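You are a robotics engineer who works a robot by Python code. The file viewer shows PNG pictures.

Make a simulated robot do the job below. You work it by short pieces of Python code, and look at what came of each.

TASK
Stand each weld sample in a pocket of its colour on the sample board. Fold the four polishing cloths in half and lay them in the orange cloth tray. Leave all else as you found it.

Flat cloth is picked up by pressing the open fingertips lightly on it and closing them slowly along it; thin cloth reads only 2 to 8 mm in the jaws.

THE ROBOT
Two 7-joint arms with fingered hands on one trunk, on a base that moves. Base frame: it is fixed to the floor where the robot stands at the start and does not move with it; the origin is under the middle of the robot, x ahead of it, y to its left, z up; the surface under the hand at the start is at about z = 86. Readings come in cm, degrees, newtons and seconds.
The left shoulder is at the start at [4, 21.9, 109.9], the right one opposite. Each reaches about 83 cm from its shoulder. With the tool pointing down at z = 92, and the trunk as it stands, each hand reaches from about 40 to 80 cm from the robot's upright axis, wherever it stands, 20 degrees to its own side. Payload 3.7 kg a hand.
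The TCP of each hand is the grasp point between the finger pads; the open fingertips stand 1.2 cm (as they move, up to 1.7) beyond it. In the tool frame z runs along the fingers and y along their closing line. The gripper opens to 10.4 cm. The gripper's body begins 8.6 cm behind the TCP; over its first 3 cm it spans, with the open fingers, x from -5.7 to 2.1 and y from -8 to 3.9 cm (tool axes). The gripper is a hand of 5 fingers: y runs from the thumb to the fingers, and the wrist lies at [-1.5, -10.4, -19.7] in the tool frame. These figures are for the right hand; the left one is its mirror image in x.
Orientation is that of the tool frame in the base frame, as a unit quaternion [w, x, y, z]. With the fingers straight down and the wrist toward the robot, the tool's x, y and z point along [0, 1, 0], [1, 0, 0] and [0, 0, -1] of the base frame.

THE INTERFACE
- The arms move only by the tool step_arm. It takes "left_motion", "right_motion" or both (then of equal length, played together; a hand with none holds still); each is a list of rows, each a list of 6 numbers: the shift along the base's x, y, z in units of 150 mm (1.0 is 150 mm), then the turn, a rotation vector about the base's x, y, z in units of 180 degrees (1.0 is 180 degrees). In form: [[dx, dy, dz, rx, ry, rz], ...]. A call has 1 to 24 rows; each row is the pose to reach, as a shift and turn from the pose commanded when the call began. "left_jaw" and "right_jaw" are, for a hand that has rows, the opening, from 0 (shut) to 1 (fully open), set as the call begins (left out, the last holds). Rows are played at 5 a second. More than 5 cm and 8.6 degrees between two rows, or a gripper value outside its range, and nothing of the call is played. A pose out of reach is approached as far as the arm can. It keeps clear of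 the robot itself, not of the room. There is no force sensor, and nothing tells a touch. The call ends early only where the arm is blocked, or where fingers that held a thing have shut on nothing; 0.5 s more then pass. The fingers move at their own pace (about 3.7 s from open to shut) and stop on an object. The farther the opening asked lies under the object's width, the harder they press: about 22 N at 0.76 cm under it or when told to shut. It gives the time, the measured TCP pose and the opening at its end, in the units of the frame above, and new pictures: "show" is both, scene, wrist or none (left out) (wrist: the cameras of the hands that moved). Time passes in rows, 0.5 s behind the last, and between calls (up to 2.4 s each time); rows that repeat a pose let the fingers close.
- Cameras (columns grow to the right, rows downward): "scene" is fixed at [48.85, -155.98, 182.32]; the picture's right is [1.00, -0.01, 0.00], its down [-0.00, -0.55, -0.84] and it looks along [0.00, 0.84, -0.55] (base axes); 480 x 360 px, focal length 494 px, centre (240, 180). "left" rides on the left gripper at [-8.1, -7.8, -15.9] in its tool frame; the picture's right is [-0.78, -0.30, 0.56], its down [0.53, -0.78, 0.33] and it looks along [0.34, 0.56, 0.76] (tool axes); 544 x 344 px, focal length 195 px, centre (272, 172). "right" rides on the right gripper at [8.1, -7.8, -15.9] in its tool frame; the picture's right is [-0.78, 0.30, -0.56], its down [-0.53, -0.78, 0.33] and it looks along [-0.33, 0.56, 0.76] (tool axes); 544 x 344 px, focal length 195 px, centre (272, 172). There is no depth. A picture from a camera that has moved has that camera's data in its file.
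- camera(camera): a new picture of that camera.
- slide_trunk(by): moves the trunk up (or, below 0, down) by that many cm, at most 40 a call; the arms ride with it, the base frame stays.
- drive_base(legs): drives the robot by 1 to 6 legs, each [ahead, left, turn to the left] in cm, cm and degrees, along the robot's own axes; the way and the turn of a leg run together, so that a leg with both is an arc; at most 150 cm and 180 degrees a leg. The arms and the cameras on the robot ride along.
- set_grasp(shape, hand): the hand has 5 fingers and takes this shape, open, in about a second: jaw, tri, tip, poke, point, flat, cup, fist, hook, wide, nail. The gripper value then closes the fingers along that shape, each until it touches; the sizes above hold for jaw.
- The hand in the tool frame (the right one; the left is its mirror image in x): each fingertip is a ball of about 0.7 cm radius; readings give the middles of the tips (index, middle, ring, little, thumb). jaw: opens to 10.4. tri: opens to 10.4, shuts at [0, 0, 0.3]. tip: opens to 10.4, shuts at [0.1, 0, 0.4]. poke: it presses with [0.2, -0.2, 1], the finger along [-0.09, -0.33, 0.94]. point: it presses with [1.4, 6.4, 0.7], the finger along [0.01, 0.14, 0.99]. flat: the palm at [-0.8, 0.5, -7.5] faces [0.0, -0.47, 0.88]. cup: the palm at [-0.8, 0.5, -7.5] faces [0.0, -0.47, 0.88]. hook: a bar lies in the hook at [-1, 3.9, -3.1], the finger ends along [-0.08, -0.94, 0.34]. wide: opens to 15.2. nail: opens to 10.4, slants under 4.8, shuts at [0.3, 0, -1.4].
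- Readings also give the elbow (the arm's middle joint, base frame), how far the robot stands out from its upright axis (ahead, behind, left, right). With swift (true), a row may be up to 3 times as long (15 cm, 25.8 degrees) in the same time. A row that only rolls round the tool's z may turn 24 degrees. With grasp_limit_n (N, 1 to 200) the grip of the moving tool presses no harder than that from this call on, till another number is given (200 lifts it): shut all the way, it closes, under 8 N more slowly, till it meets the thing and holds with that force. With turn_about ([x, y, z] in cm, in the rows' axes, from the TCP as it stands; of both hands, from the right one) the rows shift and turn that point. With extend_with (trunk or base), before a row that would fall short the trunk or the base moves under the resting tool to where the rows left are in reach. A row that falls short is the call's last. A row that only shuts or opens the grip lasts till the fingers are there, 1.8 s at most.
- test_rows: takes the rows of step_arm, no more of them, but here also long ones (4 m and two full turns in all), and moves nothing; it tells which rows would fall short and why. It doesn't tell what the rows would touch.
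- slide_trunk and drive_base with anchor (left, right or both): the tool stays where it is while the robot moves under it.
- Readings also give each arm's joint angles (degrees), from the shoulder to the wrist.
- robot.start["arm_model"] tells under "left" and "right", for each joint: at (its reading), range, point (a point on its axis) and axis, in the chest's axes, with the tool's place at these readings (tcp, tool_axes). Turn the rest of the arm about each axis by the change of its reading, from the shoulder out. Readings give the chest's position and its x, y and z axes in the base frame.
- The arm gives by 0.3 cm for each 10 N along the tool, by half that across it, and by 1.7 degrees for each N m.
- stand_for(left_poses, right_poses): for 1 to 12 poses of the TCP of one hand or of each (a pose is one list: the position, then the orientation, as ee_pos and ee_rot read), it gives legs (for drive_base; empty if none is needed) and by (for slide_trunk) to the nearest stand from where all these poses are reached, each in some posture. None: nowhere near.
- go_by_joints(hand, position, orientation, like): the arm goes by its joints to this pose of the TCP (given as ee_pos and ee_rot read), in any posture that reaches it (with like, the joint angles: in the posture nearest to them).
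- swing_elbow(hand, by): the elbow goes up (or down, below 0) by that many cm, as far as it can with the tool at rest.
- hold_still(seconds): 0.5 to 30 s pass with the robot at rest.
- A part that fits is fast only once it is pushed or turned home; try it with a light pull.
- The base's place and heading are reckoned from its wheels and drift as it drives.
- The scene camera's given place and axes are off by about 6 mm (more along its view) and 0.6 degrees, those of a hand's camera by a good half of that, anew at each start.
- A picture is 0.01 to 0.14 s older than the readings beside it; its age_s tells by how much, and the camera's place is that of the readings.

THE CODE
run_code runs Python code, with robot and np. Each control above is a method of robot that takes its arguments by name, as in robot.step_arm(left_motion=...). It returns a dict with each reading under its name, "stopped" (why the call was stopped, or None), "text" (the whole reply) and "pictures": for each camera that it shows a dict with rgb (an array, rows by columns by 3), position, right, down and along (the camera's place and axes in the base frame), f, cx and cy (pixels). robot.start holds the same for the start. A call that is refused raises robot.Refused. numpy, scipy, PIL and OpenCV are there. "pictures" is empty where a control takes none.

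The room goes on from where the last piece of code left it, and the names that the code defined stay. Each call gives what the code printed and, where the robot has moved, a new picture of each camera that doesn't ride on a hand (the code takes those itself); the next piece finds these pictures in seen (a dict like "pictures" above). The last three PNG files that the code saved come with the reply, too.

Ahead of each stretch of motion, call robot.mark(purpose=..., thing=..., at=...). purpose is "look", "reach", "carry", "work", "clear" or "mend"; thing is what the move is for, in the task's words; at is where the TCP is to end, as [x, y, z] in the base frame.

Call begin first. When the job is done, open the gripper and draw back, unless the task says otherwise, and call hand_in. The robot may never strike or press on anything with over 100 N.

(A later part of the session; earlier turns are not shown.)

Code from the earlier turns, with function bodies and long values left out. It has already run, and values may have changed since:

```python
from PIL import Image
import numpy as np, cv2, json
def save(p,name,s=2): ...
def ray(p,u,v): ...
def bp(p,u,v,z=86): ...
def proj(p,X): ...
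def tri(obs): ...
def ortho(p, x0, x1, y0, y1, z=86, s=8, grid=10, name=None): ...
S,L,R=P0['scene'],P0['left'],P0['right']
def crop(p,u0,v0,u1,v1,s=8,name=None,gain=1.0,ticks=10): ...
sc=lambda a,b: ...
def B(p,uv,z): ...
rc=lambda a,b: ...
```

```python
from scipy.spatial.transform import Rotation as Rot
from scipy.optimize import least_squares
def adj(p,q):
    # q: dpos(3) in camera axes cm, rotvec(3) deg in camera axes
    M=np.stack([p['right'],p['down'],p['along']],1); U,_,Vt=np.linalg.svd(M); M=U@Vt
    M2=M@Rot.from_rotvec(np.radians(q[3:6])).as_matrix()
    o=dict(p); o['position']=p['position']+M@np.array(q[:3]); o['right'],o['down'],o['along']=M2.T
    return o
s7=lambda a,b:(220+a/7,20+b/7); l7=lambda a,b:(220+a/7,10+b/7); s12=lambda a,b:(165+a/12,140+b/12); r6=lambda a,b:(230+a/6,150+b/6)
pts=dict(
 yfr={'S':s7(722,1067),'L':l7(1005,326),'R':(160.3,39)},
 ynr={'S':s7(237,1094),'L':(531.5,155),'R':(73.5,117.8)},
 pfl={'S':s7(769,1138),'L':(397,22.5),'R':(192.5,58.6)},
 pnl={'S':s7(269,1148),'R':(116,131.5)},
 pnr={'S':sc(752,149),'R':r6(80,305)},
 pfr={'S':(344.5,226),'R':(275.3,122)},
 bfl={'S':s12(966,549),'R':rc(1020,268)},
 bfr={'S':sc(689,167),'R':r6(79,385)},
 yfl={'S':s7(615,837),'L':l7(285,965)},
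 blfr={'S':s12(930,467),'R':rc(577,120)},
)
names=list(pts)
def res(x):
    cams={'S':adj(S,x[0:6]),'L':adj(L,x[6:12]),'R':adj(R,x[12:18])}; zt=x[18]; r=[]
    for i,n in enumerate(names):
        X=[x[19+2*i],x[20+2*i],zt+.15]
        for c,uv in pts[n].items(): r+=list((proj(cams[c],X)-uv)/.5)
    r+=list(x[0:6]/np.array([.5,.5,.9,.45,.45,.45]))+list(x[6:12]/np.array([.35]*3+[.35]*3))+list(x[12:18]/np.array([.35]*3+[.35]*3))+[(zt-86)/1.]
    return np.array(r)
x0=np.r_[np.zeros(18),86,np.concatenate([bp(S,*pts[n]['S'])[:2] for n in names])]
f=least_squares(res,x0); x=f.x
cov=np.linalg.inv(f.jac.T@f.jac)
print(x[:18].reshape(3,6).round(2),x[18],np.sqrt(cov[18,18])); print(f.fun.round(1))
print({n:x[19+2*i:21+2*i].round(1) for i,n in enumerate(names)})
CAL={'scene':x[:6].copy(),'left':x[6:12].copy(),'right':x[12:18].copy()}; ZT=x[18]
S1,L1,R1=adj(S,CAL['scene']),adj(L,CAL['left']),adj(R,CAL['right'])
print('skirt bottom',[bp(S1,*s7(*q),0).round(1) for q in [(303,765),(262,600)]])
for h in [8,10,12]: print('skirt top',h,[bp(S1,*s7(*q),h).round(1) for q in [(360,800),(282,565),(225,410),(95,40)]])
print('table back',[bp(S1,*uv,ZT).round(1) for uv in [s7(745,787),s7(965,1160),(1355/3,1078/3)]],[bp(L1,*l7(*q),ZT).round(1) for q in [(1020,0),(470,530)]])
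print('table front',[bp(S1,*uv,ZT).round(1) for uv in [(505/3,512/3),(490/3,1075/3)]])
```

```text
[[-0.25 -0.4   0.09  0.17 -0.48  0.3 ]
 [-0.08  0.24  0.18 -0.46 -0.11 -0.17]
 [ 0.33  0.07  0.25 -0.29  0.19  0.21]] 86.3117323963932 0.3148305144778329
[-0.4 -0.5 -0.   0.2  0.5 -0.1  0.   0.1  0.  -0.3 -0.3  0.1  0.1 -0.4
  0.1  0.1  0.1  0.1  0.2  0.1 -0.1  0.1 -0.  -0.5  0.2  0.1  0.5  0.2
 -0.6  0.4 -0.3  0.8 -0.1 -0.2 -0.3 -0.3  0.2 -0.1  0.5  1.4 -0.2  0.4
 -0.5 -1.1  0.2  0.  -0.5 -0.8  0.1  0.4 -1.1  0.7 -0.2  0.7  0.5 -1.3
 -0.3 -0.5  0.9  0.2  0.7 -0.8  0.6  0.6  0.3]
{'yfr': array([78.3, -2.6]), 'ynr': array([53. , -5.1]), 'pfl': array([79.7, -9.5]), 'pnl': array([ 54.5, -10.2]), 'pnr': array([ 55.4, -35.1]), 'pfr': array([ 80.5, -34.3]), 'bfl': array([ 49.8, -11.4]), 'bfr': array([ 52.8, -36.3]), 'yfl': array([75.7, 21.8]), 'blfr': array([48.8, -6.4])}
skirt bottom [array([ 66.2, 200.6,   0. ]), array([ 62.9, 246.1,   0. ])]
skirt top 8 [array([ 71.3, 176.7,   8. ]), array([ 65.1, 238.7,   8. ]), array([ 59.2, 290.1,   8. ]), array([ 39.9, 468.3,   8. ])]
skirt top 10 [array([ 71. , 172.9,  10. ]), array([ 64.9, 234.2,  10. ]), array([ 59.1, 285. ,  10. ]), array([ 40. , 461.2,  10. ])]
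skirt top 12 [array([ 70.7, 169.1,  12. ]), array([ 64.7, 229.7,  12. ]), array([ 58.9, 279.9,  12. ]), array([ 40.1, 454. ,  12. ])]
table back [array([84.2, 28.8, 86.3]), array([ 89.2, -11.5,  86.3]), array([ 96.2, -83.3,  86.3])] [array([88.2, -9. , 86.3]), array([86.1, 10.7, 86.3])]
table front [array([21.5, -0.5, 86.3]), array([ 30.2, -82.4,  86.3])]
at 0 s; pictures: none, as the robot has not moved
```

```python
from scipy.ndimage import map_coordinates, gaussian_filter
DIM=dict(L=5.0,W=3.8,T=0.4,H=4.5,Tu=0.6,Tc=0.8,Hc=1.5,Lc=5.1)
def sboxes(D):
    return [(np.array([-D['L']/2,-D['W']/2,0]),np.array([D['L']/2,D['W']/2,D['T']])),
            (np.array([-D['L']/2,-D['Tu']/2,D['T']]),np.array([D['L']/2,D['Tu']/2,D['H']-D['Hc']])),
            (np.array([-D['Lc']/2,-D['Tc']/2,D['H']-D['Hc']]),np.array([D['Lc']/2,D['Tc']/2,D['H']]))]
def hits(c,X,lo,hi,eps=0.0,tmax=1-1e-4):
    d=X-c; d=np.where(np.abs(d)<1e-9,1e-9,d)
    t1=(lo+eps-c)/d;t2=(hi-eps-c)/d
    tn=np.minimum(t1,t2).max(-1);tf=np.maximum(t1,t2).min(-1)
    return (tn<tf)&(tn<tmax)&(tf>0)
def sedges(D,c,step=0.25,internal=False):
    # returns param list (box,axis,s1,s2,t) of visible outline points; c: camera in the sample frame
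    bx=sboxes(D);out=[]
    for bi,(lo,hi) in enumerate(bx):
        for ax in range(3):
            a1,a2=[a for a in range(3) if a!=ax]
            for s1 in (0,1):
                for s2 in (0,1):
                    v1=(c[a1]>hi[a1]) if s1 else (c[a1]<lo[a1]); v2=(c[a2]>hi[a2]) if s2 else (c[a2]<lo[a2])
                    if not(v1 or v2): continue
                    if v1 and v2 and not internal: continue
                    if bi==1 and ax!=2: continue
                    n=max(1,int((hi[ax]-lo[ax])/step)); 
                    for t in (np.arange(n)+.5)/n:
                        f=np.zeros(3);f[ax]=t;f[a1]=s1;f[a2]=s2; out.append([bi,ax,*f])
    E=np.array(out); X=spts(D,E); ok=np.ones(len(E),bool)
    for lo,hi in bx: ok&=~hits(c,X,lo,hi,0.01)
    if not internal:
        # drop dark-on-dark edges
        dark=(E[:,0]==1)&hits(c,X,*bx[0],-0.1,tmax=10); ok&=~dark
    return E[ok]
def spts(D,E):
    bx=sboxes(D);lo=np.array([b[0] for b in bx])[E[:,0].astype(int)];hi=np.array([b[1] for b in bx])[E[:,0].astype(int)]
    return lo+(hi-lo)*E[:,2:5]
def prep(p,sig=0.6):
    if '_g' not in p: p['_g']=gaussian_filter(p['rgb'].astype(float),(sig,sig,0))
    return p['_g']
def search(p,uv,nrm,Rr,thr=4):
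    g=prep(p); ts=np.arange(-Rr-.5,Rr+.51,.25)
    Q=uv[:,None]+ts[None,:,None]*nrm[:,None]; tg=np.stack([-nrm[:,1],nrm[:,0]],1)
    V=0
    for k in (-.7,0,.7):
        Q2=Q+k*tg[:,None]
        V=V+np.stack([map_coordinates(g[...,c],[Q2[...,1]-.5,Q2[...,0]-.5],order=1,mode='nearest') for c in range(3)],-1)/3
    G=np.linalg.norm(V[:,4:]-V[:,:-4],axis=-1); t=ts[2:-2]
    pk=(G[:,1:-1]>=G[:,2:])&(G[:,1:-1]>G[:,:-2])
    sco=np.where(pk,np.sqrt(G[:,1:-1])*np.exp(-.5*(t[1:-1]/(Rr*.8))**2),0); i=sco.argmax(1)+1; r=np.arange(len(uv))
    a,b,c=G[r,i-1],G[r,i],G[r,i+1]; off=t[i]+.25*np.clip(.5*(a-c)/np.minimum(a-2*b+c,-1e-6),-1,1)
    w=np.clip((b-thr)/15,0,1)*(sco.max(1)>0)
    H,W=g.shape[:2]; w*=(uv[:,0]>2)&(uv[:,0]<W-2)&(uv[:,1]>2)&(uv[:,1]<H-2)
    if p.get('mask') is not None:
        q=np.clip(uv.astype(int),0,[W-1,H-1]); w*=~p['mask'][q[:,1],q[:,0]]
    return off,w
def sR(q):
    R_=Rot.from_euler('z',q[3],degrees=True).as_matrix()
    if len(q)>4: R_=R_@Rot.from_euler('xy',q[4:6],degrees=True).as_matrix()
    return R_
def fit_sample(ps,q,free=(0,1,3),D=None,dfree=(),Rs=(4,3,2,1.5,1.5),prior=None,verbose=False):
    D=dict(D or DIM); q=np.array(q,float); q0=q.copy()
    for Rr in Rs:
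        obs=[]
        for p in ps:
            M=sR(q);c=M.T@(p['position']-q[:3]);E=sedges(D,c);X=spts(D,E);uv=proj(p,X@M.T+q[:3])
            T=np.eye(3)[E[:,1].astype(int)]*.05; tg=proj(p,(X+T)@M.T+q[:3])-uv; tg/=np.linalg.norm(tg,axis=1)[:,None]+1e-9
            n=np.stack([-tg[:,1],tg[:,0]],1); off,w=search(p,uv,n,Rr); obs.append((p,E,uv+off[:,None]*n,n,w))
        def un(x):
            qq=q.copy();qq[list(free)]=x[:len(free)];DD=dict(D)
            for k,v in zip(dfree,x[len(free):]):DD[k]=v
            return qq,DD
        def rs(x):
            qq,DD=un(x);M=sR(qq)
            r=[w*((proj(p,spts(DD,E)@M.T+qq[:3])-t)*n).sum(1) for p,E,t,n,w in obs]
            if prior is not None: r.append((qq-q0)/np.array(prior)*.3)
            r.append(np.array([(DD[k]-DIM[k])/1.0 for k in dfree]))
            return np.concatenate(r)
        f=least_squares(rs,np.r_[q[list(free)],[D[k] for k in dfree]],loss='cauchy',f_scale=max(.35,Rr/4)); q,D=un(f.x)
    w=np.concatenate([o[4] for o in obs]); r=f.fun[:len(w)]
    info=dict(n=int((w>.3).sum()),inl=int(((w>.3)&(np.abs(r)<.5*w)).sum()),tot=len(w))
    return q,D,info
def overlay(p,pts,s=8,pad=12,gain=1.5,box=None,cols=None):
    uvs=[proj(p,X) for X in pts]; a=np.concatenate(uvs); H,W=p['rgb'].shape[:2]
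    if box is None:
        u0,v0=np.maximum(a.min(0).astype(int)-pad,0);u1,v1=np.minimum(a.max(0).astype(int)+pad,[W,H])
    else: u0,v0,u1,v1=box
    im=crop(p,int(u0),int(v0),int(u1),int(v1),s,gain=gain)
    for k,uv in enumerate(uvs):
        for u,v in uv: cv2.circle(im,(int((u-u0)*s),int((v-v0)*s)),1,(cols or [(255,0,255),(0,255,255),(255,128,0)])[k%3],-1)
    return im
def smodel(p,q,D=None,step=.25):
    D=D or DIM;q=np.array(q,float);M=sR(q);E=sedges(D,M.T@(p['position']-q[:3]),step);return spts(D,E)@M.T+q[:3]
def tile(ims,name,W=1500):
    rows=[[]];w=0
    for im in ims:
        if w+im.shape[1]>W and rows[-1]: rows.append([]);w=0
        rows[-1].append(im);w+=im.shape[1]+4
    Ht=sum(max(i.shape[0] for i in r)+4 for r in rows);Wt=max(sum(i.shape[1]+4 for i in r) for r in rows)
    o=np.zeros((Ht,Wt,3),np.uint8);y=0
    for r in rows:
        x=0
        for i in r: o[y:y+i.shape[0],x:x+i.shape[1]]=i;x+=i.shape[1]+4
        y+=max(i.shape[0] for i in r)+4
    Image.fromarray(o).save(name)
ZT=86.3
# first guesses from the cap tops in the scene picture
caps=dict(green1=(s7(683,805),s7(706,760)),red1=(s7(746,865),s7(724,823)),green2=(s7(766,1000),s7(803,955)),white1=(s7(215,774),s7(299,772)),
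 yellow1=(s12(292,478),s12(280,375)),yellow2=(s12(668,398),s12(838,390)),white2=(sc(690,222),sc(812,178)),blue1=(sc(1001,172),sc(983,93)),blue2=(sc(745,429),sc(861,492)),red2=(sc(1141,400),sc(1182,314)))
SM={};ims=[]
for n,(a,b) in caps.items():
    A,Bq=bp(S1,*a,ZT+4.5),bp(S1,*b,ZT+4.5); m=(A+Bq)/2; an=np.degrees(np.arctan2(*(Bq-A)[[1,0]]))
    ps=[S1]+([L1] if n in('green1','red1','green2') else [])+([R1] if n in('green2','yellow2') else [])
    q,D,info=fit_sample(ps,[m[0],m[1],ZT,an],Rs=(3,2,1.5,1.5)); SM[n]=q; print(n,m.round(1),round(an),q.round(2),info)
    for p in ps: ims.append(overlay(p,[smodel(p,q)],pad=6))
tile(ims,'t.png')
```

```text
green1 [79.8 20.9 90.8] 70 [80.05 21.73 86.3  69.35] {'n': 227, 'inl': 190, 'tot': 249}
red1 [81.  13.5 90.8] 96 [81.18 13.72 86.3  97.5 ] {'n': 215, 'inl': 201, 'tot': 232}
green2 [81.4 -1.  90.8] 60 [81.62 -0.76 86.3  54.92] {'n': 324, 'inl': 277, 'tot': 363}
white1 [54.8 22.5 90.8] 2 [54.9  22.55 86.3  -0.71] {'n': 110, 'inl': 100, 'tot': 112}
yellow1 [ 30.2 -11.   90.8] 98 [ 30.23 -10.91  86.3   96.94] {'n': 124, 'inl': 108, 'tot': 127}
yellow2 [43.7 -9.5 90.8] 4 [43.7  -9.76 86.3   5.72] {'n': 205, 'inl': 137, 'tot': 221}
white2 [ 54.9 -43.6  90.8] 28 [ 54.93 -43.77  86.3   29.26] {'n': 116, 'inl': 112, 'tot': 117}
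blue1 [ 64.  -39.8  90.8] 93 [ 64.05 -39.87  86.3   94.23] {'n': 130, 'inl': 117, 'tot': 131}
blue2 [ 56.  -57.3  90.8] -40 [ 55.97 -57.5   86.3  -40.  ] {'n': 115, 'inl': 100, 'tot': 116}
red2 [ 68.7 -52.3  90.8] 66 [ 68.7  -52.28  86.3   65.34] {'n': 131, 'inl': 100, 'tot': 131}
at 0 s; pictures: t.png
```

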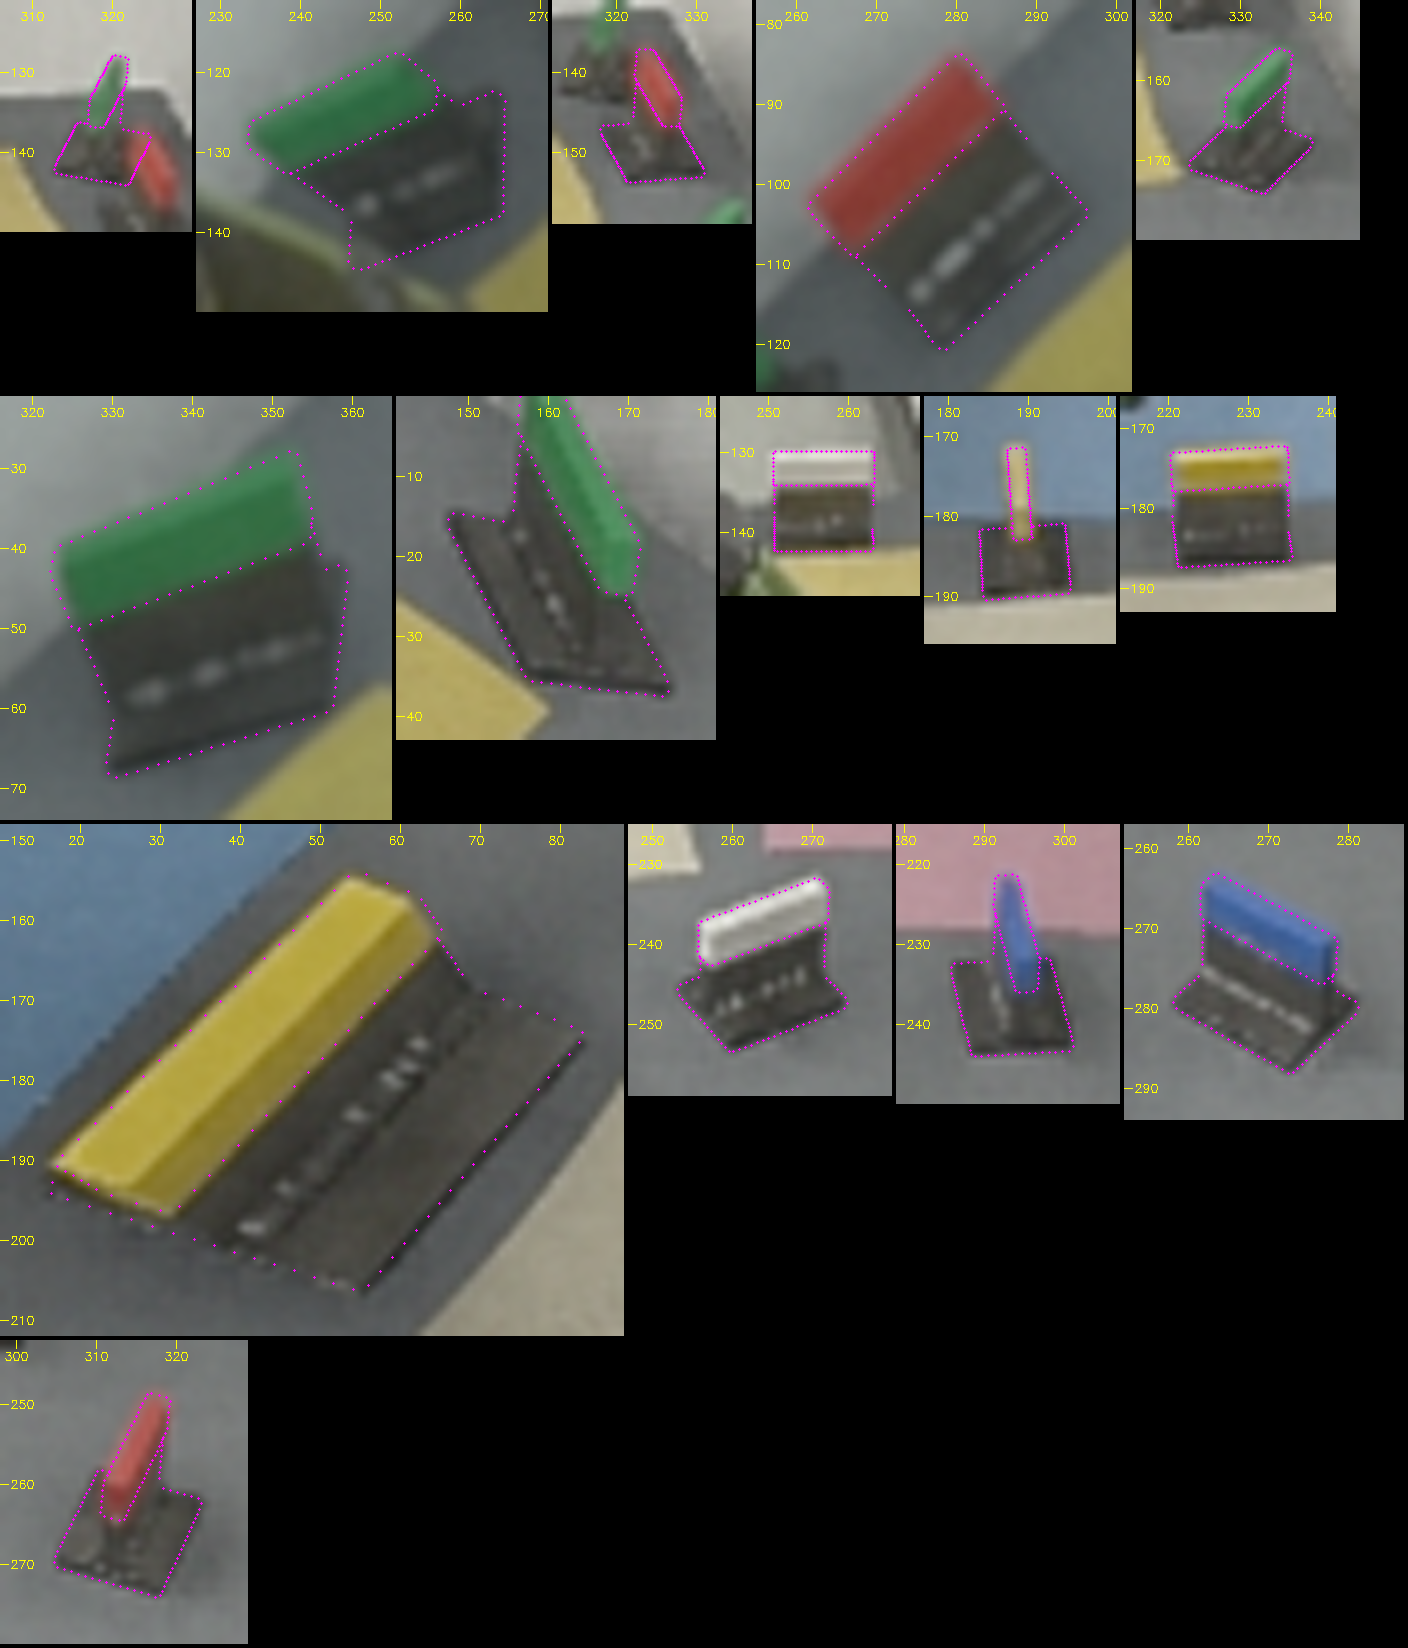

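```python
AM=robot.start['arm_model']
def fk(h,j):
    m=AM[h];Rm=np.eye(3);t=np.zeros(3);P=[]
    for i in range(7):
        a=np.array(m['axis'][i]);a=a/np.linalg.norm(a);p=np.array(m['point'][i]);P.append(Rm@p+t)
        Ri=Rot.from_rotvec(a*np.radians(j[i]-m['at'][i])).as_matrix()
        t=Rm@(p-Ri@p)+t;Rm=Rm@Ri
    return Rm@np.array(m['tcp'])+t,Rm@np.array(m['tool_axes']).T,np.array(P)
R0=np.array([[0,1,0],[1,0,0],[0,0,-1.]]).T
def Rt(psi,pitch=0,roll=0):
    # psi: heading of thumb->fingers line; pitch>0: fingers lean toward +tool y ; roll about tool y
    return Rot.from_euler('z',psi,degrees=True).as_matrix()@R0@Rot.from_euler('x',-pitch,degrees=True).as_matrix()@Rot.from_euler('y',roll,degrees=True).as_matrix()
def q2R(q): return Rot.from_quat([q[1],q[2],q[3],q[0]]).as_matrix()
def R2q(M): q=Rot.from_matrix(M).as_quat(); return [float(q[3]),float(q[0]),float(q[1]),float(q[2])]
def pose(p,M): return [float(v) for v in p]+R2q(M)
r=robot.stand_for(left_poses=[pose([80.3,21,90],Rt(-20.6)),pose([81.2,13.7,90],Rt(7.5)),pose([81,13.7,97],Rt(7.5))],right_poses=[pose([81.6,-.8,90],Rt(-35)),pose([81.6,-.8,97],Rt(-35))]);print(r['text'])
r=robot.stand_for(left_poses=[pose([37,-49,91],Rt(-84)),pose([46,-62,91],Rt(-84))],right_poses=[pose([38.5,-63,91],Rt(96)),pose([47,-76,91],Rt(96))]);print(r['text'])
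print(r.keys())
import inspect
for f_ in ['step_arm','test_rows','drive_base','go_by_joints','stand_for','mark','set_grasp']:
    try: print(f_,inspect.signature(getattr(robot,f_)),(getattr(robot,f_).__doc__ or '')[:200])
    except Exception as e: print(f_,e)
```

```text
legs: [[52.5, 52.5, 0.0], [0.0, 0.0, -60.0]]
by: 0.0
legs: [[15.0, -37.5, 0.0]]
by: 0.0
dict_keys(['stopped', 'text', 'legs', 'by', 'pictures'])
step_arm (**given) 
test_rows (**given) 
drive_base (**given) 
go_by_joints (**given) 
stand_for (**given) 
mark (**given) 
set_grasp (**given)
at 0 s; pictures: scene
```

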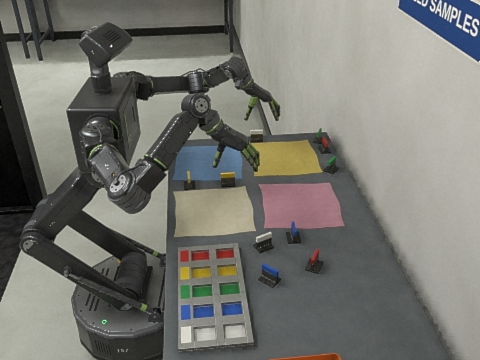

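```python
def ik(h,p,M,j0=None,n=12,seed=0):
    # p,M in chest frame; returns list of (margin,j)
    lo,hi=np.array(AM[h]['range']).T; rng=np.random.default_rng(seed); out=[]
    for k in range(n):
        j=np.array(j0,float) if (k==0 and j0 is not None) else rng.uniform(lo*.8+hi*.2,lo*.2+hi*.8)
        def rs(j):
            t,Q,_=fk(h,j); return np.r_[t-p,Rot.from_matrix(Q@M.T).as_rotvec()*20,0.02*((j-(lo+hi)/2)/((hi-lo)/2))**3]
        f=least_squares(rs,np.clip(j,lo+1,hi-1),bounds=(lo,hi),max_nfev=60)
        e=np.linalg.norm(f.fun[:6]); out.append((round(e,2),round(np.minimum(f.x-lo,hi-f.x).min()),f.x.round()))
    return sorted(out,key=lambda o:(round(o[0],1),-o[1]))
def chestf(p,M,st,zc=109.8):
    Rz=Rot.from_euler('z',-st[2],degrees=True).as_matrix(); return Rz@(np.array(p,float)-[st[0],st[1],zc]),Rz@M
for st in [(8,10,0),(10,10,5),(12,10,5),(14,10,5)]:
    for h,p,psi in [('left',[80.05,21.7,90],-20.6),('left',[81.2,13.7,90],7.5),('right',[81.6,-.8,90],-35),('right',[81.2,13.7,90],7.5),('left',[54.9,22.5,90],-90.7)]:
        o=ik(h,*chestf(p,Rt(psi),st),j0=AM[h]['at'],n=3); print(st,h,p,psi,o[0])
# outline of the robot from the scene picture
for nm,uv,y in [('chest front bottom',(385/3,470/3),-15),('chest front top',(350/3,325/3),-15),('chest back top',(203/3,330/3),-15),('chest front far top',(400/3,240/3),15),('strut foot',(470/3,955/3),-17)]:
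    d=ray(S1,*uv);t=(y-S1['position'][1])/d[1];print(nm,(S1['position']+t*d).round(1))
crop(S,0,60,190,360,4,'c1.png',2.0);
```

```text
(8, 10, 0) left [80.05, 21.7, 90] -20.6 (np.float64(0.0), 34, array([ 91.,  12., -94.,  36.,  91., -52.,   4.]))
(8, 10, 0) left [81.2, 13.7, 90] 7.5 (np.float64(0.33), 6, array([ 89., -14., -81.,   8.,  61., -58.,  34.]))
(8, 10, 0) right [81.6, -0.8, 90] -35 (np.float64(0.9), 6, array([ 90., -11., -92.,   8.,  60., -67.,  60.]))
(8, 10, 0) right [81.2, 13.7, 90] 7.5 (np.float64(1.66), 6, array([  89.,  -17.,  -84.,    8., -110.,   51., -158.]))
(8, 10, 0) left [54.9, 22.5, 90] -90.7 (np.float64(0.0), 40, array([ 102.,   44., -107.,   93.,  -52.,   56.,  125.]))
(10, 10, 5) left [80.05, 21.7, 90] -20.6 (np.float64(0.0), 30, array([ 91.,   7., -94.,  36.,  91., -52.,   5.]))
(10, 10, 5) left [81.2, 13.7, 90] 7.5 (np.float64(0.34), 4, array([ 89., -19., -83.,   8.,  63., -58.,  35.]))
(10, 10, 5) right [81.6, -0.8, 90] -35 (np.float64(0.0), 32, array([  91.,    9.,  -94.,   41., -122.,   78., -104.]))
(10, 10, 5) right [81.2, 13.7, 90] 7.5 (np.float64(0.0), 22, array([  89.,   -1.,  -88.,   33., -113.,   59., -143.]))
(10, 10, 5) left [54.9, 22.5, 90] -90.7 (np.float64(0.0), 40, array([ 102.,   39., -107.,   94.,  -51.,   55.,  125.]))
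(12, 10, 5) left [80.05, 21.7, 90] -20.6 (np.float64(0.0), 35, array([ 83.,  12., -72.,  49.,  67., -61.,  10.]))
(12, 10, 5) left [81.2, 13.7, 90] 7.5 (np.float64(0.0), 16, array([  90.,   -7.,  -92.,   32., -116.,   63., -131.]))
(12, 10, 5) right [81.6, -0.8, 90] -35 (np.float64(0.0), 30, array([ 86.,  14., -82.,  52.,  47., -85.,  78.]))
(12, 10, 5) right [81.2, 13.7, 90] 7.5 (np.float64(0.0), 27, array([  89.,    4.,  -89.,   45., -116.,   62., -135.]))
(12, 10, 5) left [54.9, 22.5, 90] -90.7 (np.float64(0.0), 41, array([ 102.,   42., -106.,   99.,  -54.,   54.,  128.]))
(14, 10, 5) left [80.05, 21.7, 90] -20.6 (np.float64(0.0), 40, array([ 91.,  17., -92.,  58.,  80., -54.,  19.]))
(14, 10, 5) left [81.2, 13.7, 90] 7.5 (np.float64(0.0), 21, array([ 87.,  -2., -82.,  46.,  53., -70.,  54.]))
(14, 10, 5) right [81.6, -0.8, 90] -35 (np.float64(0.0), 31, array([  92.,   18.,  -94.,   61., -124.,   84.,  -94.]))
(14, 10, 5) right [81.2, 13.7, 90] 7.5 (np.float64(0.0), 31, array([  92.,    8.,  -95.,   55., -114.,   62., -128.]))
(14, 10, 5) left [54.9, 22.5, 90] -90.7 (np.float64(0.0), 40, array([ 102.,   44., -106.,  104.,  -56.,   53.,  131.]))
chest front bottom [ 11.3 -15.  100.9]
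chest front top [ 10.  -15.  118.2]
chest back top [ -5.3 -15.  117.8]
chest front far top [  9.5  15.  115.6]
strut foot [ 13.4 -17.   25.7]
at 0 s; pictures: c1.png
```

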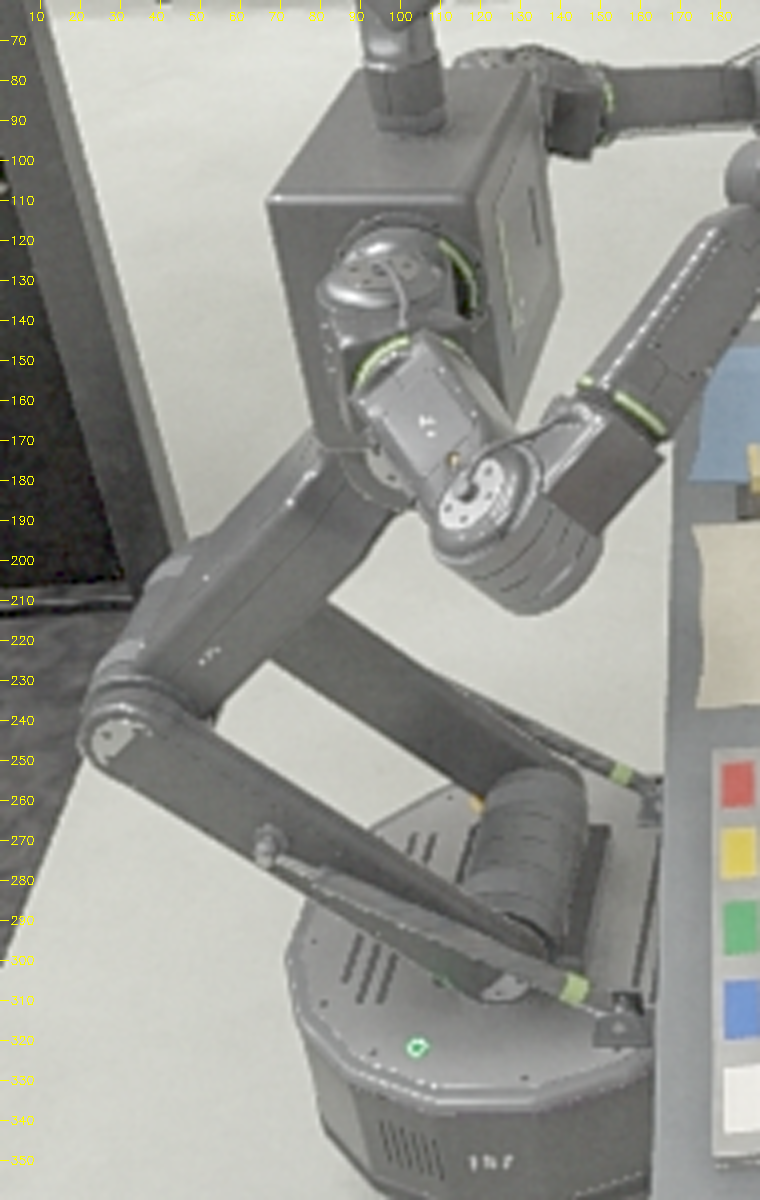

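```python
far=[pose([80.05,21.7,90],Rt(-20.6)),pose([81.2,13.7,90],Rt(7.5)),pose([81.6,-.8,90],Rt(-35))]
pk=[pose([36,-49,91],Rt(-84)),pose([44,-48,91],Rt(-84)),pose([38,-63,91],Rt(-84)),pose([45.5,-62,91],Rt(-84))]
print('far',robot.stand_for(left_poses=far)['text'])
print('far+pockets',robot.stand_for(left_poses=far+pk)['text'])
print('far+white',robot.stand_for(left_poses=far+[pose([54.9,22.5,90],Rt(-90.7))])['text'])
print('g1 + right g2',robot.stand_for(left_poses=far[:1],right_poses=far[2:])['text'])
print('right pockets',robot.stand_for(right_poses=[pose([36,-49,91],Rt(96)),pose([44,-48,91],Rt(96)),pose([39,-77,91],Rt(96)),pose([47,-76,91],Rt(96))])['text'])
for nm,uv,y in [('chest back bottom',(318/4,60+447/4),-12),('waist',(375/4,60+465/4),-8),('waist bottom',(395/4,60+510/4),-8),('chest front far bottom',(515/4,60+425/4),12)]:
    d=ray(S1,*uv);t=(y-S1['position'][1])/d[1];print(nm,(S1['position']+t*d).round(1))
for z in [20,25,28]: print(z,[bp(S1,u/4,60+v/4,z).round(1)[:2] for u,v in [(287,965),(330,1050),(440,1100),(545,1105),(650,1078),(340,850),(450,785)]])
```

```text
far legs: [[22.5, -15.0, 0.0]]
by: 10.0
far+pockets legs: [[15.0, -22.5, 0.0], [0.0, 0.0, -30.0]]
by: 10.0
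far+white legs: [[22.5, -15.0, 0.0]]
by: 10.0
g1 + right g2 legs: [[45.0, 52.5, 0.0], [0.0, 0.0, -15.0]]
by: 0.0
right pockets legs: [[7.5, -37.5, 0.0]]
by: 0.0
chest back bottom [ -7.  -12.   93.3]
waist [-3.8 -8.  88.9]
waist bottom [-2.8 -8.  84.1]
chest front far bottom [ 3.8 12.  80.8]
20 [array([-26.7,  -2. ]), array([-18.8, -13.9]), array([ -5.8, -20.6]), array([  5.1, -21.3]), array([ 15.3, -17.9]), array([-25.6,  16.1]), array([-15.1,  27.3])]
25 [array([-24.4,  -6.7]), array([-16.7, -18.3]), array([ -4.1, -24.7]), array([  6.4, -25.4]), array([ 16.4, -22.2]), array([-23.3,  10.8]), array([-13.1,  21.7])]
28 [array([-23. ,  -9.5]), array([-15.5, -20.9]), array([ -3.1, -27.2]), array([  7.2, -27.9]), array([ 17. , -24.7]), array([-22. ,   7.6]), array([-11.9,  18.3])]
at 0 s; pictures: scene
```

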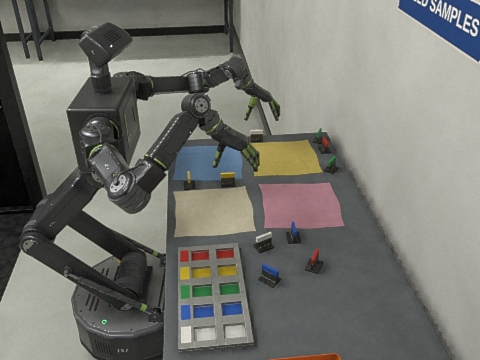

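```python
ST={'r':robot.start}
def ang(M):
    # inverse of Rt
    A=M@R0.T  # = Rz(psi) * R0 Rx(-pitch) Ry(roll) R0^T
    e=Rot.from_matrix(A).as_euler('ZYX',degrees=True); return np.array([e[0],-e[1],e[2]])
assert np.allclose(ang(Rt(30,10,5)),[30,10,5])
CMD={}
def sync(r,hands=('left','right')):
    for h in hands:
        a=ang(q2R(r[h+'_ee_rot']))
        if h in CMD: a[0]+=360*np.round((CMD[h][3]-a[0])/360)
        CMD[h]=np.r_[r[h+'_ee_pos'],a]
sync(robot.start)
def W6(w):
    w=list(w); return np.array(w+[0]*(6-len(w)),float)
def dense(start,wps,blend=3.0,v=4.4,w=7.8):
    Pn=[W6(start)]+[W6(x) for x in wps]
    def dist(a,b):
        return max(np.linalg.norm(a[:3]-b[:3])/v,np.degrees(Rot.from_matrix(Rt(*a[3:])@Rt(*b[3:]).T).magnitude())/w if np.abs(a[3:]-b[3:]).max()<90 else np.linalg.norm(a[3:]-b[3:])/w)
    out=[Pn[0]]
    for i in range(1,len(Pn)-1):
        a,b,c=Pn[i-1],Pn[i],Pn[i+1]; bl=blend[i-1] if hasattr(blend,'__len__') else blend
        fa=min(.5,bl/max(np.linalg.norm(a[:3]-b[:3]),1e-6));fc=min(.5,bl/max(np.linalg.norm(c[:3]-b[:3]),1e-6))
        A=b+(a-b)*fa;C=b+(c-b)*fc
        out+=list(np.linspace(out[-1],A,20)[1:])
        out+=[(1-t)**2*A+2*t*(1-t)*b+t*t*C for t in np.linspace(0,1,16)[1:]]
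    out+=list(np.linspace(out[-1],Pn[-1],20)[1:])
    out=np.array(out); s=np.r_[0,np.cumsum([dist(out[i],out[i+1])+1e-9 for i in range(len(out)-1)])]
    return out,s
def prof(n,ra=1.5,rd=2.0):
    t=np.linspace(0,n,n*20+1); vv=np.minimum(1,np.minimum(t/min(ra,n/2),(n-t)/min(rd,n/2))); c=np.r_[0,np.cumsum((vv[1:]+vv[:-1])/2)]/20
    return c[20::20]/c[-1],c[-1]
def nrows(s,ra=1.5,rd=2.0):
    n=1
    while prof(n,ra,rd)[1]<s[-1]: n+=1
    return n
def plan(L_=None,R_=None,blend=3.0,v=4.4,w=7.8,n=None,ra=1.5,rd=2.0,start=None):
    D={h:dense((start or CMD)[h],x,blend[h] if isinstance(blend,dict) else blend,v,w) for h,x in (('left',L_),('right',R_)) if x is not None}
    N=max([nrows(s,ra,rd) for o,s in D.values()]+[n or 1]); u=prof(N,ra,rd)[0]
    return {h:np.stack([np.interp(u*s[-1],s,o[:,k]) for k in range(6)],1) for h,(o,s) in D.items()}
def rows(h,T,c=None):
    c=CMD[h] if c is None else c; M0=Rt(*c[3:]); out=[]
    for t in T: out.append([float(a) for a in np.r_[(t[:3]-c[:3])/15,Rot.from_matrix(Rt(*t[3:])@M0.T).as_rotvec()/np.pi]])
    return out
def test(L_=None,R_=None):
    kw={h+'_motion':rows(h,[W6(x) for x in T]) for h,T in (('left',L_),('right',R_)) if T is not None}
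    return robot.test_rows(**kw)['text']
LOG=[]
def show(r,hs=('left','right')):
    for h in hs: print(h,'pos',r[h+'_ee_pos'],'ang',ang(q2R(r[h+'_ee_rot'])).round(1),'cmd',CMD[h].round(2),'w',r[h+'_width'],'j',r[h+'_joint angles'],'elb',r[h+'_elbow'])
    print('t',r['time'],'stopped',r['stopped'],'chest',r['chest position'],'base',r['robot x, y, heading'])
def play(T,jaw=None,quiet=False,**kw):
    N=len(next(iter(T.values()))); k=int(np.ceil(N/24)); cuts=np.linspace(0,N,k+1).round().astype(int)
    for a,b in zip(cuts[:-1],cuts[1:]):
        args={h+'_motion':rows(h,T[h][a:b]) for h in T}
        if jaw and a==0:
            for h,x in jaw.items(): args[h+'_jaw']=float(x)
        r=robot.step_arm(**args,**kw); ST['r']=r; LOG.append(r)
        for h in T: CMD[h]=T[h][b-1].copy()
        if r['stopped']:
            print('STOPPED',r['text']); sync(r,tuple(T)); raise RuntimeError('stopped')
    if not quiet: show(r,tuple(T))
    return r
def go(L_=None,R_=None,jaw=None,blend=3.0,v=4.4,w=7.8,n=None,ra=1.5,rd=2.0,**kw):
    return play(plan(L_,R_,blend,v,w,n,ra,rd),jaw,**kw)
def grip(jaw,**kw): return play({h:CMD[h][None].copy() for h in jaw},jaw,**kw)
PICS=[]
def cam(c):
    r=robot.camera(camera=c); p0=r['pictures'][c]; p=adj(p0,CAL[c]); p['raw']=p0; p['name']=c; p['rd']=ST['r']; PICS.append(p); return p
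print(test(R_=[[43.7,-9.8,100,60],[43.7,-9.8,95,95.7],[43.7,-9.8,90,95.7],[43.7,-9.8,97,95.7],[37,-56,97,95.7],[37,-56,91,95.7],[45,-55,94,95.7],[45,-55,91,95.7]]))
print(test(R_=[[35,-15,100,7],[30.2,-10.9,95,7],[30.2,-10.9,90,7]]))
print(test(L_=[[54.9,22.5,98,-50],[54.9,22.5,96,-90.7],[54.9,22.5,90,-90.7]]))
```

```text
right hand would fall short: row 1, 2, 3, 4, 5, 6, 7, 8 (row 1: joint 7 at its end (1 is at the shoulder); short by 0.3 cm and 1.0 degrees; another posture of the arm reaches the last pose; with extend_with the robot looks for a place from which the rows are in reach)
right fingertips at the last pose, as now bent (base frame): [[43.7, -49.2, 90.8], [45.4, -49.0, 90.7], [47.1, -48.8, 91.1], [48.6, -48.8, 93.0], [45.5, -60.8, 90.9]]
right hand would fall short: row 2, 3 (row 2: joint 4 at its end (1 is at the shoulder); short by 7.2 cm and 0.0 degrees; the last pose is in reach with the trunk moved by -15.0 cm; with extend_with the robot looks for a place from which the rows are in reach)
right fingertips at the last pose, as now bent (base frame): [[35.8, -9.5, 89.8], [36.1, -11.2, 89.7], [36.3, -12.9, 90.1], [36.3, -14.4, 92.0], [24.2, -11.6, 89.9]]
every row is in reach
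left fingertips at the last pose, as now bent (base frame): [[54.1, 16.8, 89.8], [55.8, 16.6, 89.7], [57.5, 16.5, 90.1], [59.0, 16.8, 92.0], [54.9, 28.5, 89.9]]
at 0 s; pictures: scene
```

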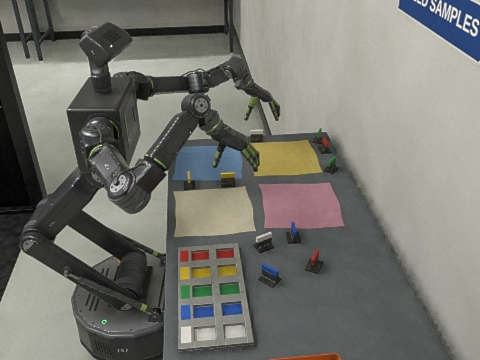

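```python
def at_stand(T,st,dz=0,h='left'):
    # the same poses as seen from the present stand, if the robot stood at st with the trunk dz higher
    bx,by,bh=ST['r']['robot x, y, heading']; out=[]
    for t in T:
        t=W6(t);d=Rot.from_euler('z',bh-st[2],degrees=True).apply([t[0]-st[0],t[1]-st[1],0])
        out.append([bx+d[0],by+d[1],t[2]-dz,t[3]+bh-st[2],t[4],t[5]])
    return out
def tt(L_=None,R_=None): return ' | '.join(l for l in test(L_,R_).split('\n') if 'fingertips' not in l)
print('L y1',tt(L_=[[45,0,100,7],[30.2,-10.9,96,7],[30.2,-10.9,90,7]]))
for dz in (0,10):
  print('dz',dz)
  print('L y1',tt(L_=at_stand([[45,0,100,7],[30.2,-10.9,96,7],[30.2,-10.9,90,7]],(0,0,0),dz)))
  print('R y2',tt(R_=at_stand([[45,-20,100,-60],[43.7,-9.8,96,-84],[43.7,-9.8,90,-84],[43.7,-9.8,97,-84],[37,-56,97,-84],[37,-56,91,-84],[45,-55,94,-84],[45,-55,91,-84]],(0,0,0),dz)))
  for st in [(0,0,-20),(-3,-5,-25),(-6,-3,-15),(-10,-5,0)]:
    print(st,'R y1',tt(R_=at_stand([[35,-15,100,7],[30.2,-10.9,96,7],[30.2,-10.9,90,7]],st,dz)))
    print(st,'L y2',tt(L_=at_stand([[45,0,100,-50],[43.7,-9.8,96,-84],[43.7,-9.8,90,-84]],st,dz)))
```

```text
L y1 every row is in reach
dz 0
L y1 every row is in reach
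R y2 every row is in reach
(0, 0, -20) R y1 every row is in reach
(0, 0, -20) L y2 every row is in reach
(-3, -5, -25) R y1 every row is in reach
(-3, -5, -25) L y2 every row is in reach
(-6, -3, -15) R y1 every row is in reach
(-6, -3, -15) L y2 every row is in reach
(-10, -5, 0) R y1 every row is in reach
(-10, -5, 0) L y2 every row is in reach
dz 10
L y1 every row is in reach
R y2 every row is in reach
(0, 0, -20) R y1 every row is in reach
(0, 0, -20) L y2 every row is in reach
(-3, -5, -25) R y1 every row is in reach
(-3, -5, -25) L y2 every row is in reach
(-6, -3, -15) R y1 every row is in reach
(-6, -3, -15) L y2 every row is in reach
(-10, -5, 0) R y1 every row is in reach
(-10, -5, 0) L y2 every row is in reach
at 0 s; pictures: scene
```

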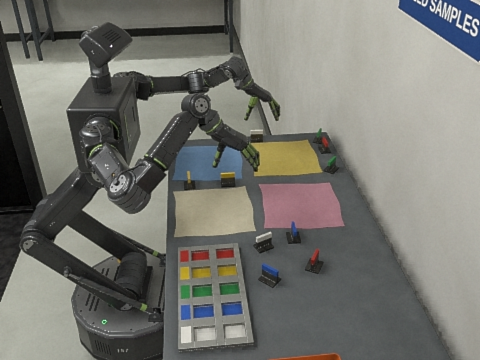

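```python
PK0={c:[(36.0+.7*i,-48.6-6.9*i),(43.6+.7*i,-47.8-6.9*i)] for i,c in enumerate(['red','yellow','green','blue','white'])}
def trip(n,psi,c,k,pp=-84):
    x,y=SM[n][:2];a,b=PK0[c][k]
    return [[x,y,97,psi],[x,y,90,psi],[x,y,98,psi],[(x+a)/2+6,(y+b)/2,99,(psi+pp)/2],[a,b,98,pp],[a,b,91,pp]]
for st,dz in [((14,-27,-35),10),((14,-25,-25),10),((13,-26,-30),6)]:
    print(st,dz)
    for n,psi,c,k in [('green1',-20.6,'green',0),('red1',7.5,'red',0),('green2',-35,'green',1),('white1',-90.7,'white',0),('white1',-90.7,'white',1),('blue1',4,'blue',1),('blue2',-130,'blue',0),('white2',-61,'white',1),('red2',-25,'red',1)]:
        print(' L',n,tt(L_=at_stand(trip(n,psi,c,k),st,dz))[:230])
    for n,psi,c,k in [('blue1',4,'blue',1),('blue2',-130,'blue',0),('blue2',50,'blue',0),('white2',-61,'white',1),('red2',-25,'red',1)]:
        print(' R',n,psi,tt(R_=at_stand(trip(n,psi,c,k),st,dz))[:230])
```

```text
(14, -27, -35) 10
 L green1 every row is in reach
 L red1 left hand would fall short: row 5, 6 (row 5: joint 4 at its end (1 is at the shoulder); short by 31.8 cm and 35.0 degrees; another posture of the arm reaches the last pose; with extend_with the robot looks for a place from which t
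 L green2 every row is in reach
 L white1 every row is in reach
 L white1 every row is in reach
 L blue1 every row is in reach
 L blue2 every row is in reach
 L white2 every row is in reach
 L red2 every row is in reach
 R blue1 4 every row is in reach
 R blue2 -130 every row is in reach
 R blue2 50 right hand would fall short: row 1, 2, 3, 4 (row 1: joint 7 at its end (1 is at the shoulder); short by 15.4 cm and 37.0 degrees; another posture of the arm reaches the last pose; with extend_with the robot looks for a place from 
 R white2 -61 every row is in reach
 R red2 -25 every row is in reach
(14, -25, -25) 10
 L green1 every row is in reach
 L red1 every row is in reach
 L green2 every row is in reach
 L white1 left hand would fall short: row 5, 6 (row 5: joint 2 at its end (1 is at the shoulder); short by 5.4 cm and 0.0 degrees; no clear posture reaches the last pose from here; it does with the base 0.0 cm ahead and -10.0 to the left; i
 L white1 left hand would fall short: row 5, 6 (row 5: joint 2 at its end (1 is at the shoulder); short by 3.9 cm and 0.0 degrees; no clear posture reaches the last pose from here; it does with the base 0.0 cm ahead and -10.0 to the left; i
 L blue1 every row is in reach
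 L blue2 every row is in reach
 L white2 left hand would fall short: row 5, 6 (row 5: joint 2 at its end (1 is at the shoulder); short by 4.6 cm and 3.0 degrees; no clear posture reaches the last pose from here; it does with the base 0.0 cm ahead and -10.0 to the left; i
 L red2 every row is in reach
 R blue1 4 every row is in reach
 R blue2 -130 every row is in reach
 R blue2 50 right hand would fall short: row 1, 2, 3, 4 (row 1: joint 7 at its end (1 is at the shoulder); short by 12.7 cm and 34.0 degrees; another posture of the arm reaches the last pose; with extend_with the robot looks for a place from 
 R white2 -61 every row is in reach
 R red2 -25 every row is in reach
(13, -26, -30) 6
 L green1 every row is in reach
 L red1 every row is in reach
 L green2 every row is in reach
 L white1 left hand would fall short: row 5, 6 (row 5: joint 2 at its end (1 is at the shoulder); short by 1.3 cm and 0.0 degrees; no clear posture reaches the last pose from here; it does with the base 10.0 cm ahead and 0.0 to the left; it
 L white1 left hand would fall short: row 6 (row 6: joint 2 at its end (1 is at the shoulder); short by 1.2 cm and 0.0 degrees; the last pose is in reach with the trunk moved by -5.0 cm; with extend_with the robot looks for a place from whi
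 L blue1 every row is in reach
 L blue2 every row is in reach
 L white2 left hand would fall short: row 6 (row 6: joint 2 at its end (1 is at the shoulder); short by 1.2 cm and 0.0 degrees; the last pose is in reach with the trunk moved by -5.0 cm; with extend_with the robot looks for a place from whi
 L red2 every row is in reach
 R blue1 4 every row is in reach
 R blue2 -130 every row is in reach
 R blue2 50 right hand would fall short: row 1, 2, 3, 4 (row 1: joint 7 at its end (1 is at the shoulder); short by 13.4 cm and 36.0 degrees; another posture of the arm reaches the last pose; with extend_with the robot looks for a place from 
 R white2 -61 every row is in reach
 R red2 -25 every row is in reach
at 0 s; pictures: scene
```

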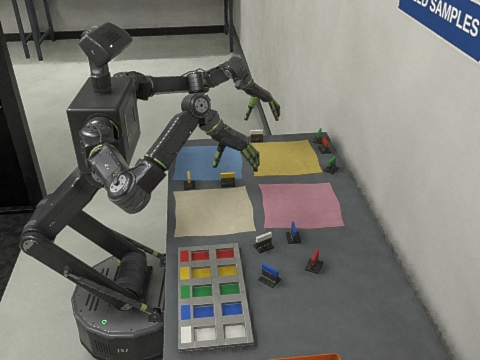

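```python
robot.mark(purpose='reach',thing='yellow weld sample',at=[43.7,-9.8,90.0])
r=robot.set_grasp(shape='tri',hand='right');print(r['right_fingertips'],r['right_width'])
CMD['right'][3:]=0;CMD['left'][3:]=0
r=go(R_=[[43.7,-9.8,98,-80],[43.7,-9.8,94.5,-84.3]],jaw={'right':.36},blend=3)
print(r['right_fingertips'])
p=cam('right');save(p,'w.png',2)
q,D,info=fit_sample([p],SM['yellow2'],Rs=(8,5,3,2,1.5));print(q.round(2),info)
tile([overlay(p,[smodel(p,q),smodel(p,SM['yellow2'])],pad=25,s=7)],'t.png')
```

```text
[[0.87, 5.73, 0.29], [-0.84, 5.96, 0.42], [-2.48, -0.81, -4.96], [-3.62, -0.9, -5.58], [0.0, -5.88, 0.17]] 10.22
right pos [43.65, -9.69, 94.61] ang [-83.8   0.1  -0.1] cmd [ 43.7  -9.8  94.5 -84.3   0.    0. ] w 3.89 j [114.6, 12.0, -110.9, 97.4, -78.9, 108.1, -18.8] elb [32.91, -26.7, 122.41]
t 4.6 stopped None chest [0.26, 0.09, 109.88] base [0.11, -0.21, -0.1]
[[0.93, 2.62, 0.39], [-0.88, 2.62, 0.44], [-2.53, -0.74, -5.53], [-3.57, -0.79, -6.25], [0.03, -2.67, 0.33]]
[43.28 -9.91 86.3   3.63] {'n': 74, 'inl': 31, 'tot': 113}
at 5 s; pictures: scene, w.png, t.png
```

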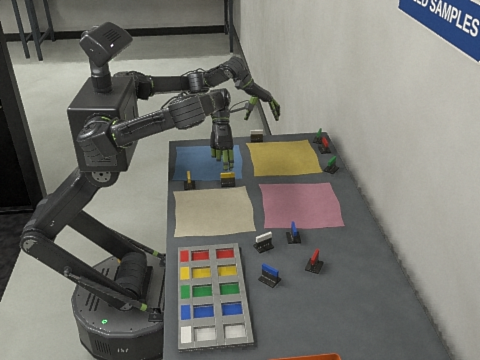

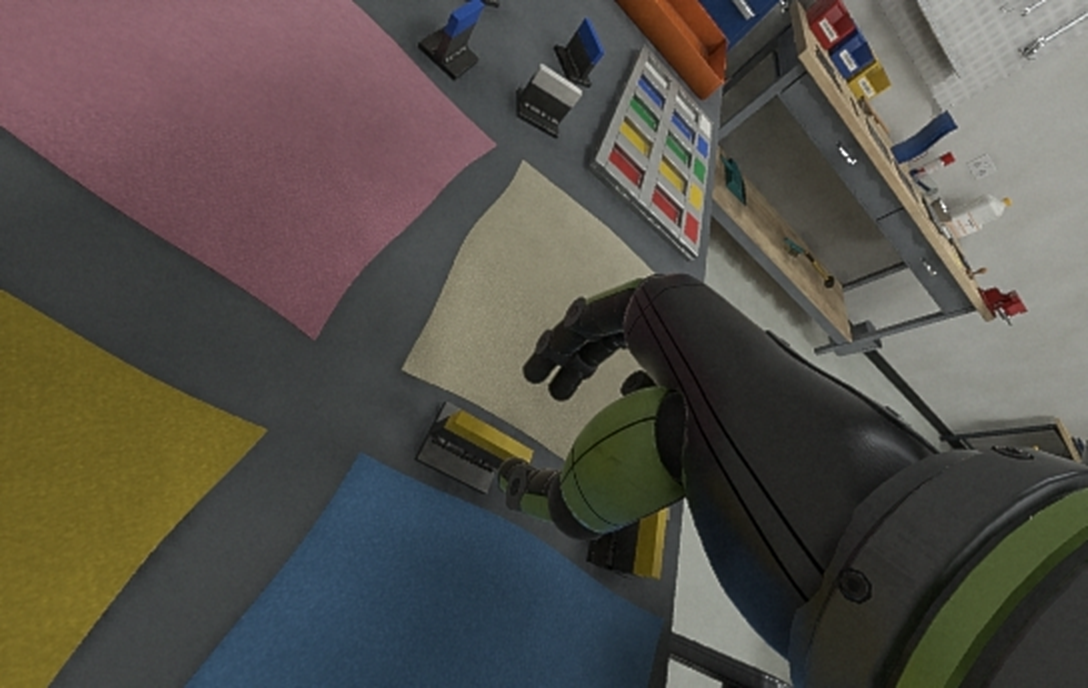

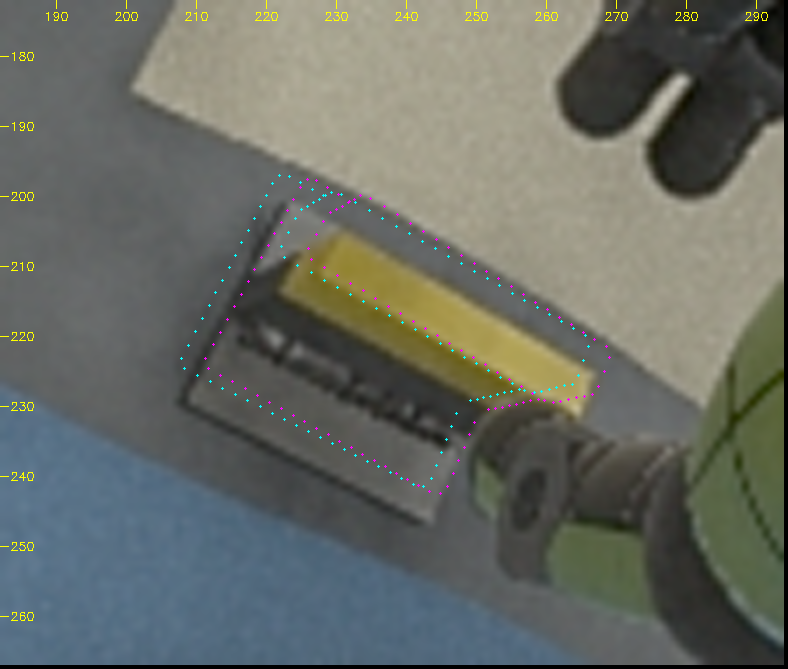

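```python
def corner(p,uv,win=4):
    g=p['rgb'].astype(np.float32); g=cv2.GaussianBlur(g,(0,0),.7)
    c=np.array(uv,float)-.5
    for it in range(6):
        ys,xs=np.mgrid[-win:win+1,-win:win+1]; X=c[0]+xs;Y=c[1]+ys;A=np.zeros((2,2));b=np.zeros(2)
        w=np.exp(-(xs**2+ys**2)/(2*(win*.7)**2))*(xs**2+ys**2>2.5)
        for ch in range(3):
            f=lambda dx,dy:map_coordinates(g[...,ch],[Y+dy,X+dx],order=1,mode='nearest')
            gx=f(.5,0)-f(-.5,0);gy=f(0,.5)-f(0,-.5); w2=w*(gx*gx+gy*gy)
            A+=[[np.sum(w2*gx*gx),np.sum(w2*gx*gy)],[np.sum(w2*gx*gy),np.sum(w2*gy*gy)]]
            b+=[np.sum(w2*(gx*gx*X+gx*gy*Y)),np.sum(w2*(gx*gy*X+gy*gy*Y))]
        c=np.linalg.solve(A,b)
    return c+.5
pR1=PICS[-1]
tile([crop(pR1,280,0,380,140,8,gain=1.2),crop(pR1,250,160,300,210,10,gain=2.2)],'t.png')
for uv in [(158.5,170),(248,72.5),(262,80),(201,185),(133.5,215),(180,226)]: print(uv,corner(pR1,uv).round(2))
for n in pts:
    print(n,{c:(np.round(uv,1),corner({'S':S,'L':L,'R':R}[c],uv).round(1)) for c,uv in pts[n].items()})
```

```text
(158.5, 170) [157.34 170.17]
(248, 72.5) [248.78  72.51]
(262, 80) [261.65  79.62]
(201, 185) [200.76 184.65]
(133.5, 215) [133.93 214.77]
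(180, 226) [180.35 226.22]
yfr {'S': (array([323.1, 172.4]), array([322.7, 171.9])), 'L': (array([363.6,  56.6]), array([363.2,  57.1])), 'R': (array([160.3,  39. ]), array([160.1,  37.9]))}
ynr {'S': (array([253.9, 176.3]), array([256.1, 172.7])), 'L': (array([531.5, 155. ]), array([531.8, 155.1])), 'R': (array([ 73.5, 117.8]), array([ 73.2, 117.6]))}
pfl {'S': (array([329.9, 182.6]), array([329.5, 182.5])), 'L': (array([397. ,  22.5]), array([397. ,  22.8])), 'R': (array([192.5,  58.6]), array([192.6,  58.5]))}
pnl {'S': (array([258.4, 184. ]), array([258.1, 184.1])), 'R': (array([116. , 131.5]), array([115.8, 131.2]))}
pnr {'S': (array([264. , 228.6]), array([271.8, 231.1])), 'R': (array([243.3, 200.8]), array([243.3, 200.8]))}
pfr {'S': (array([344.5, 226. ]), array([344.5, 225.9])), 'R': (array([275.3, 122. ]), array([275.7, 122.4]))}
bfl {'S': (array([245.5, 185.8]), array([245.2, 185.5])), 'R': (array([102. , 156.8]), array([101.8, 156.7]))}
bfr {'S': (array([256.1, 230.9]), array([255.6, 238.3])), 'R': (array([243.2, 214.2]), array([243.5, 214.6]))}
yfl {'S': (array([307.9, 139.6]), array([307.3, 139.6])), 'L': (array([260.7, 147.9]), array([260.5, 148.3]))}
blfr {'S': (array([242.5, 178.9]), array([242. , 178.7])), 'R': (array([ 57.7, 142. ]), array([ 57.1, 142.5]))}
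at 5 s; pictures: t.png
```

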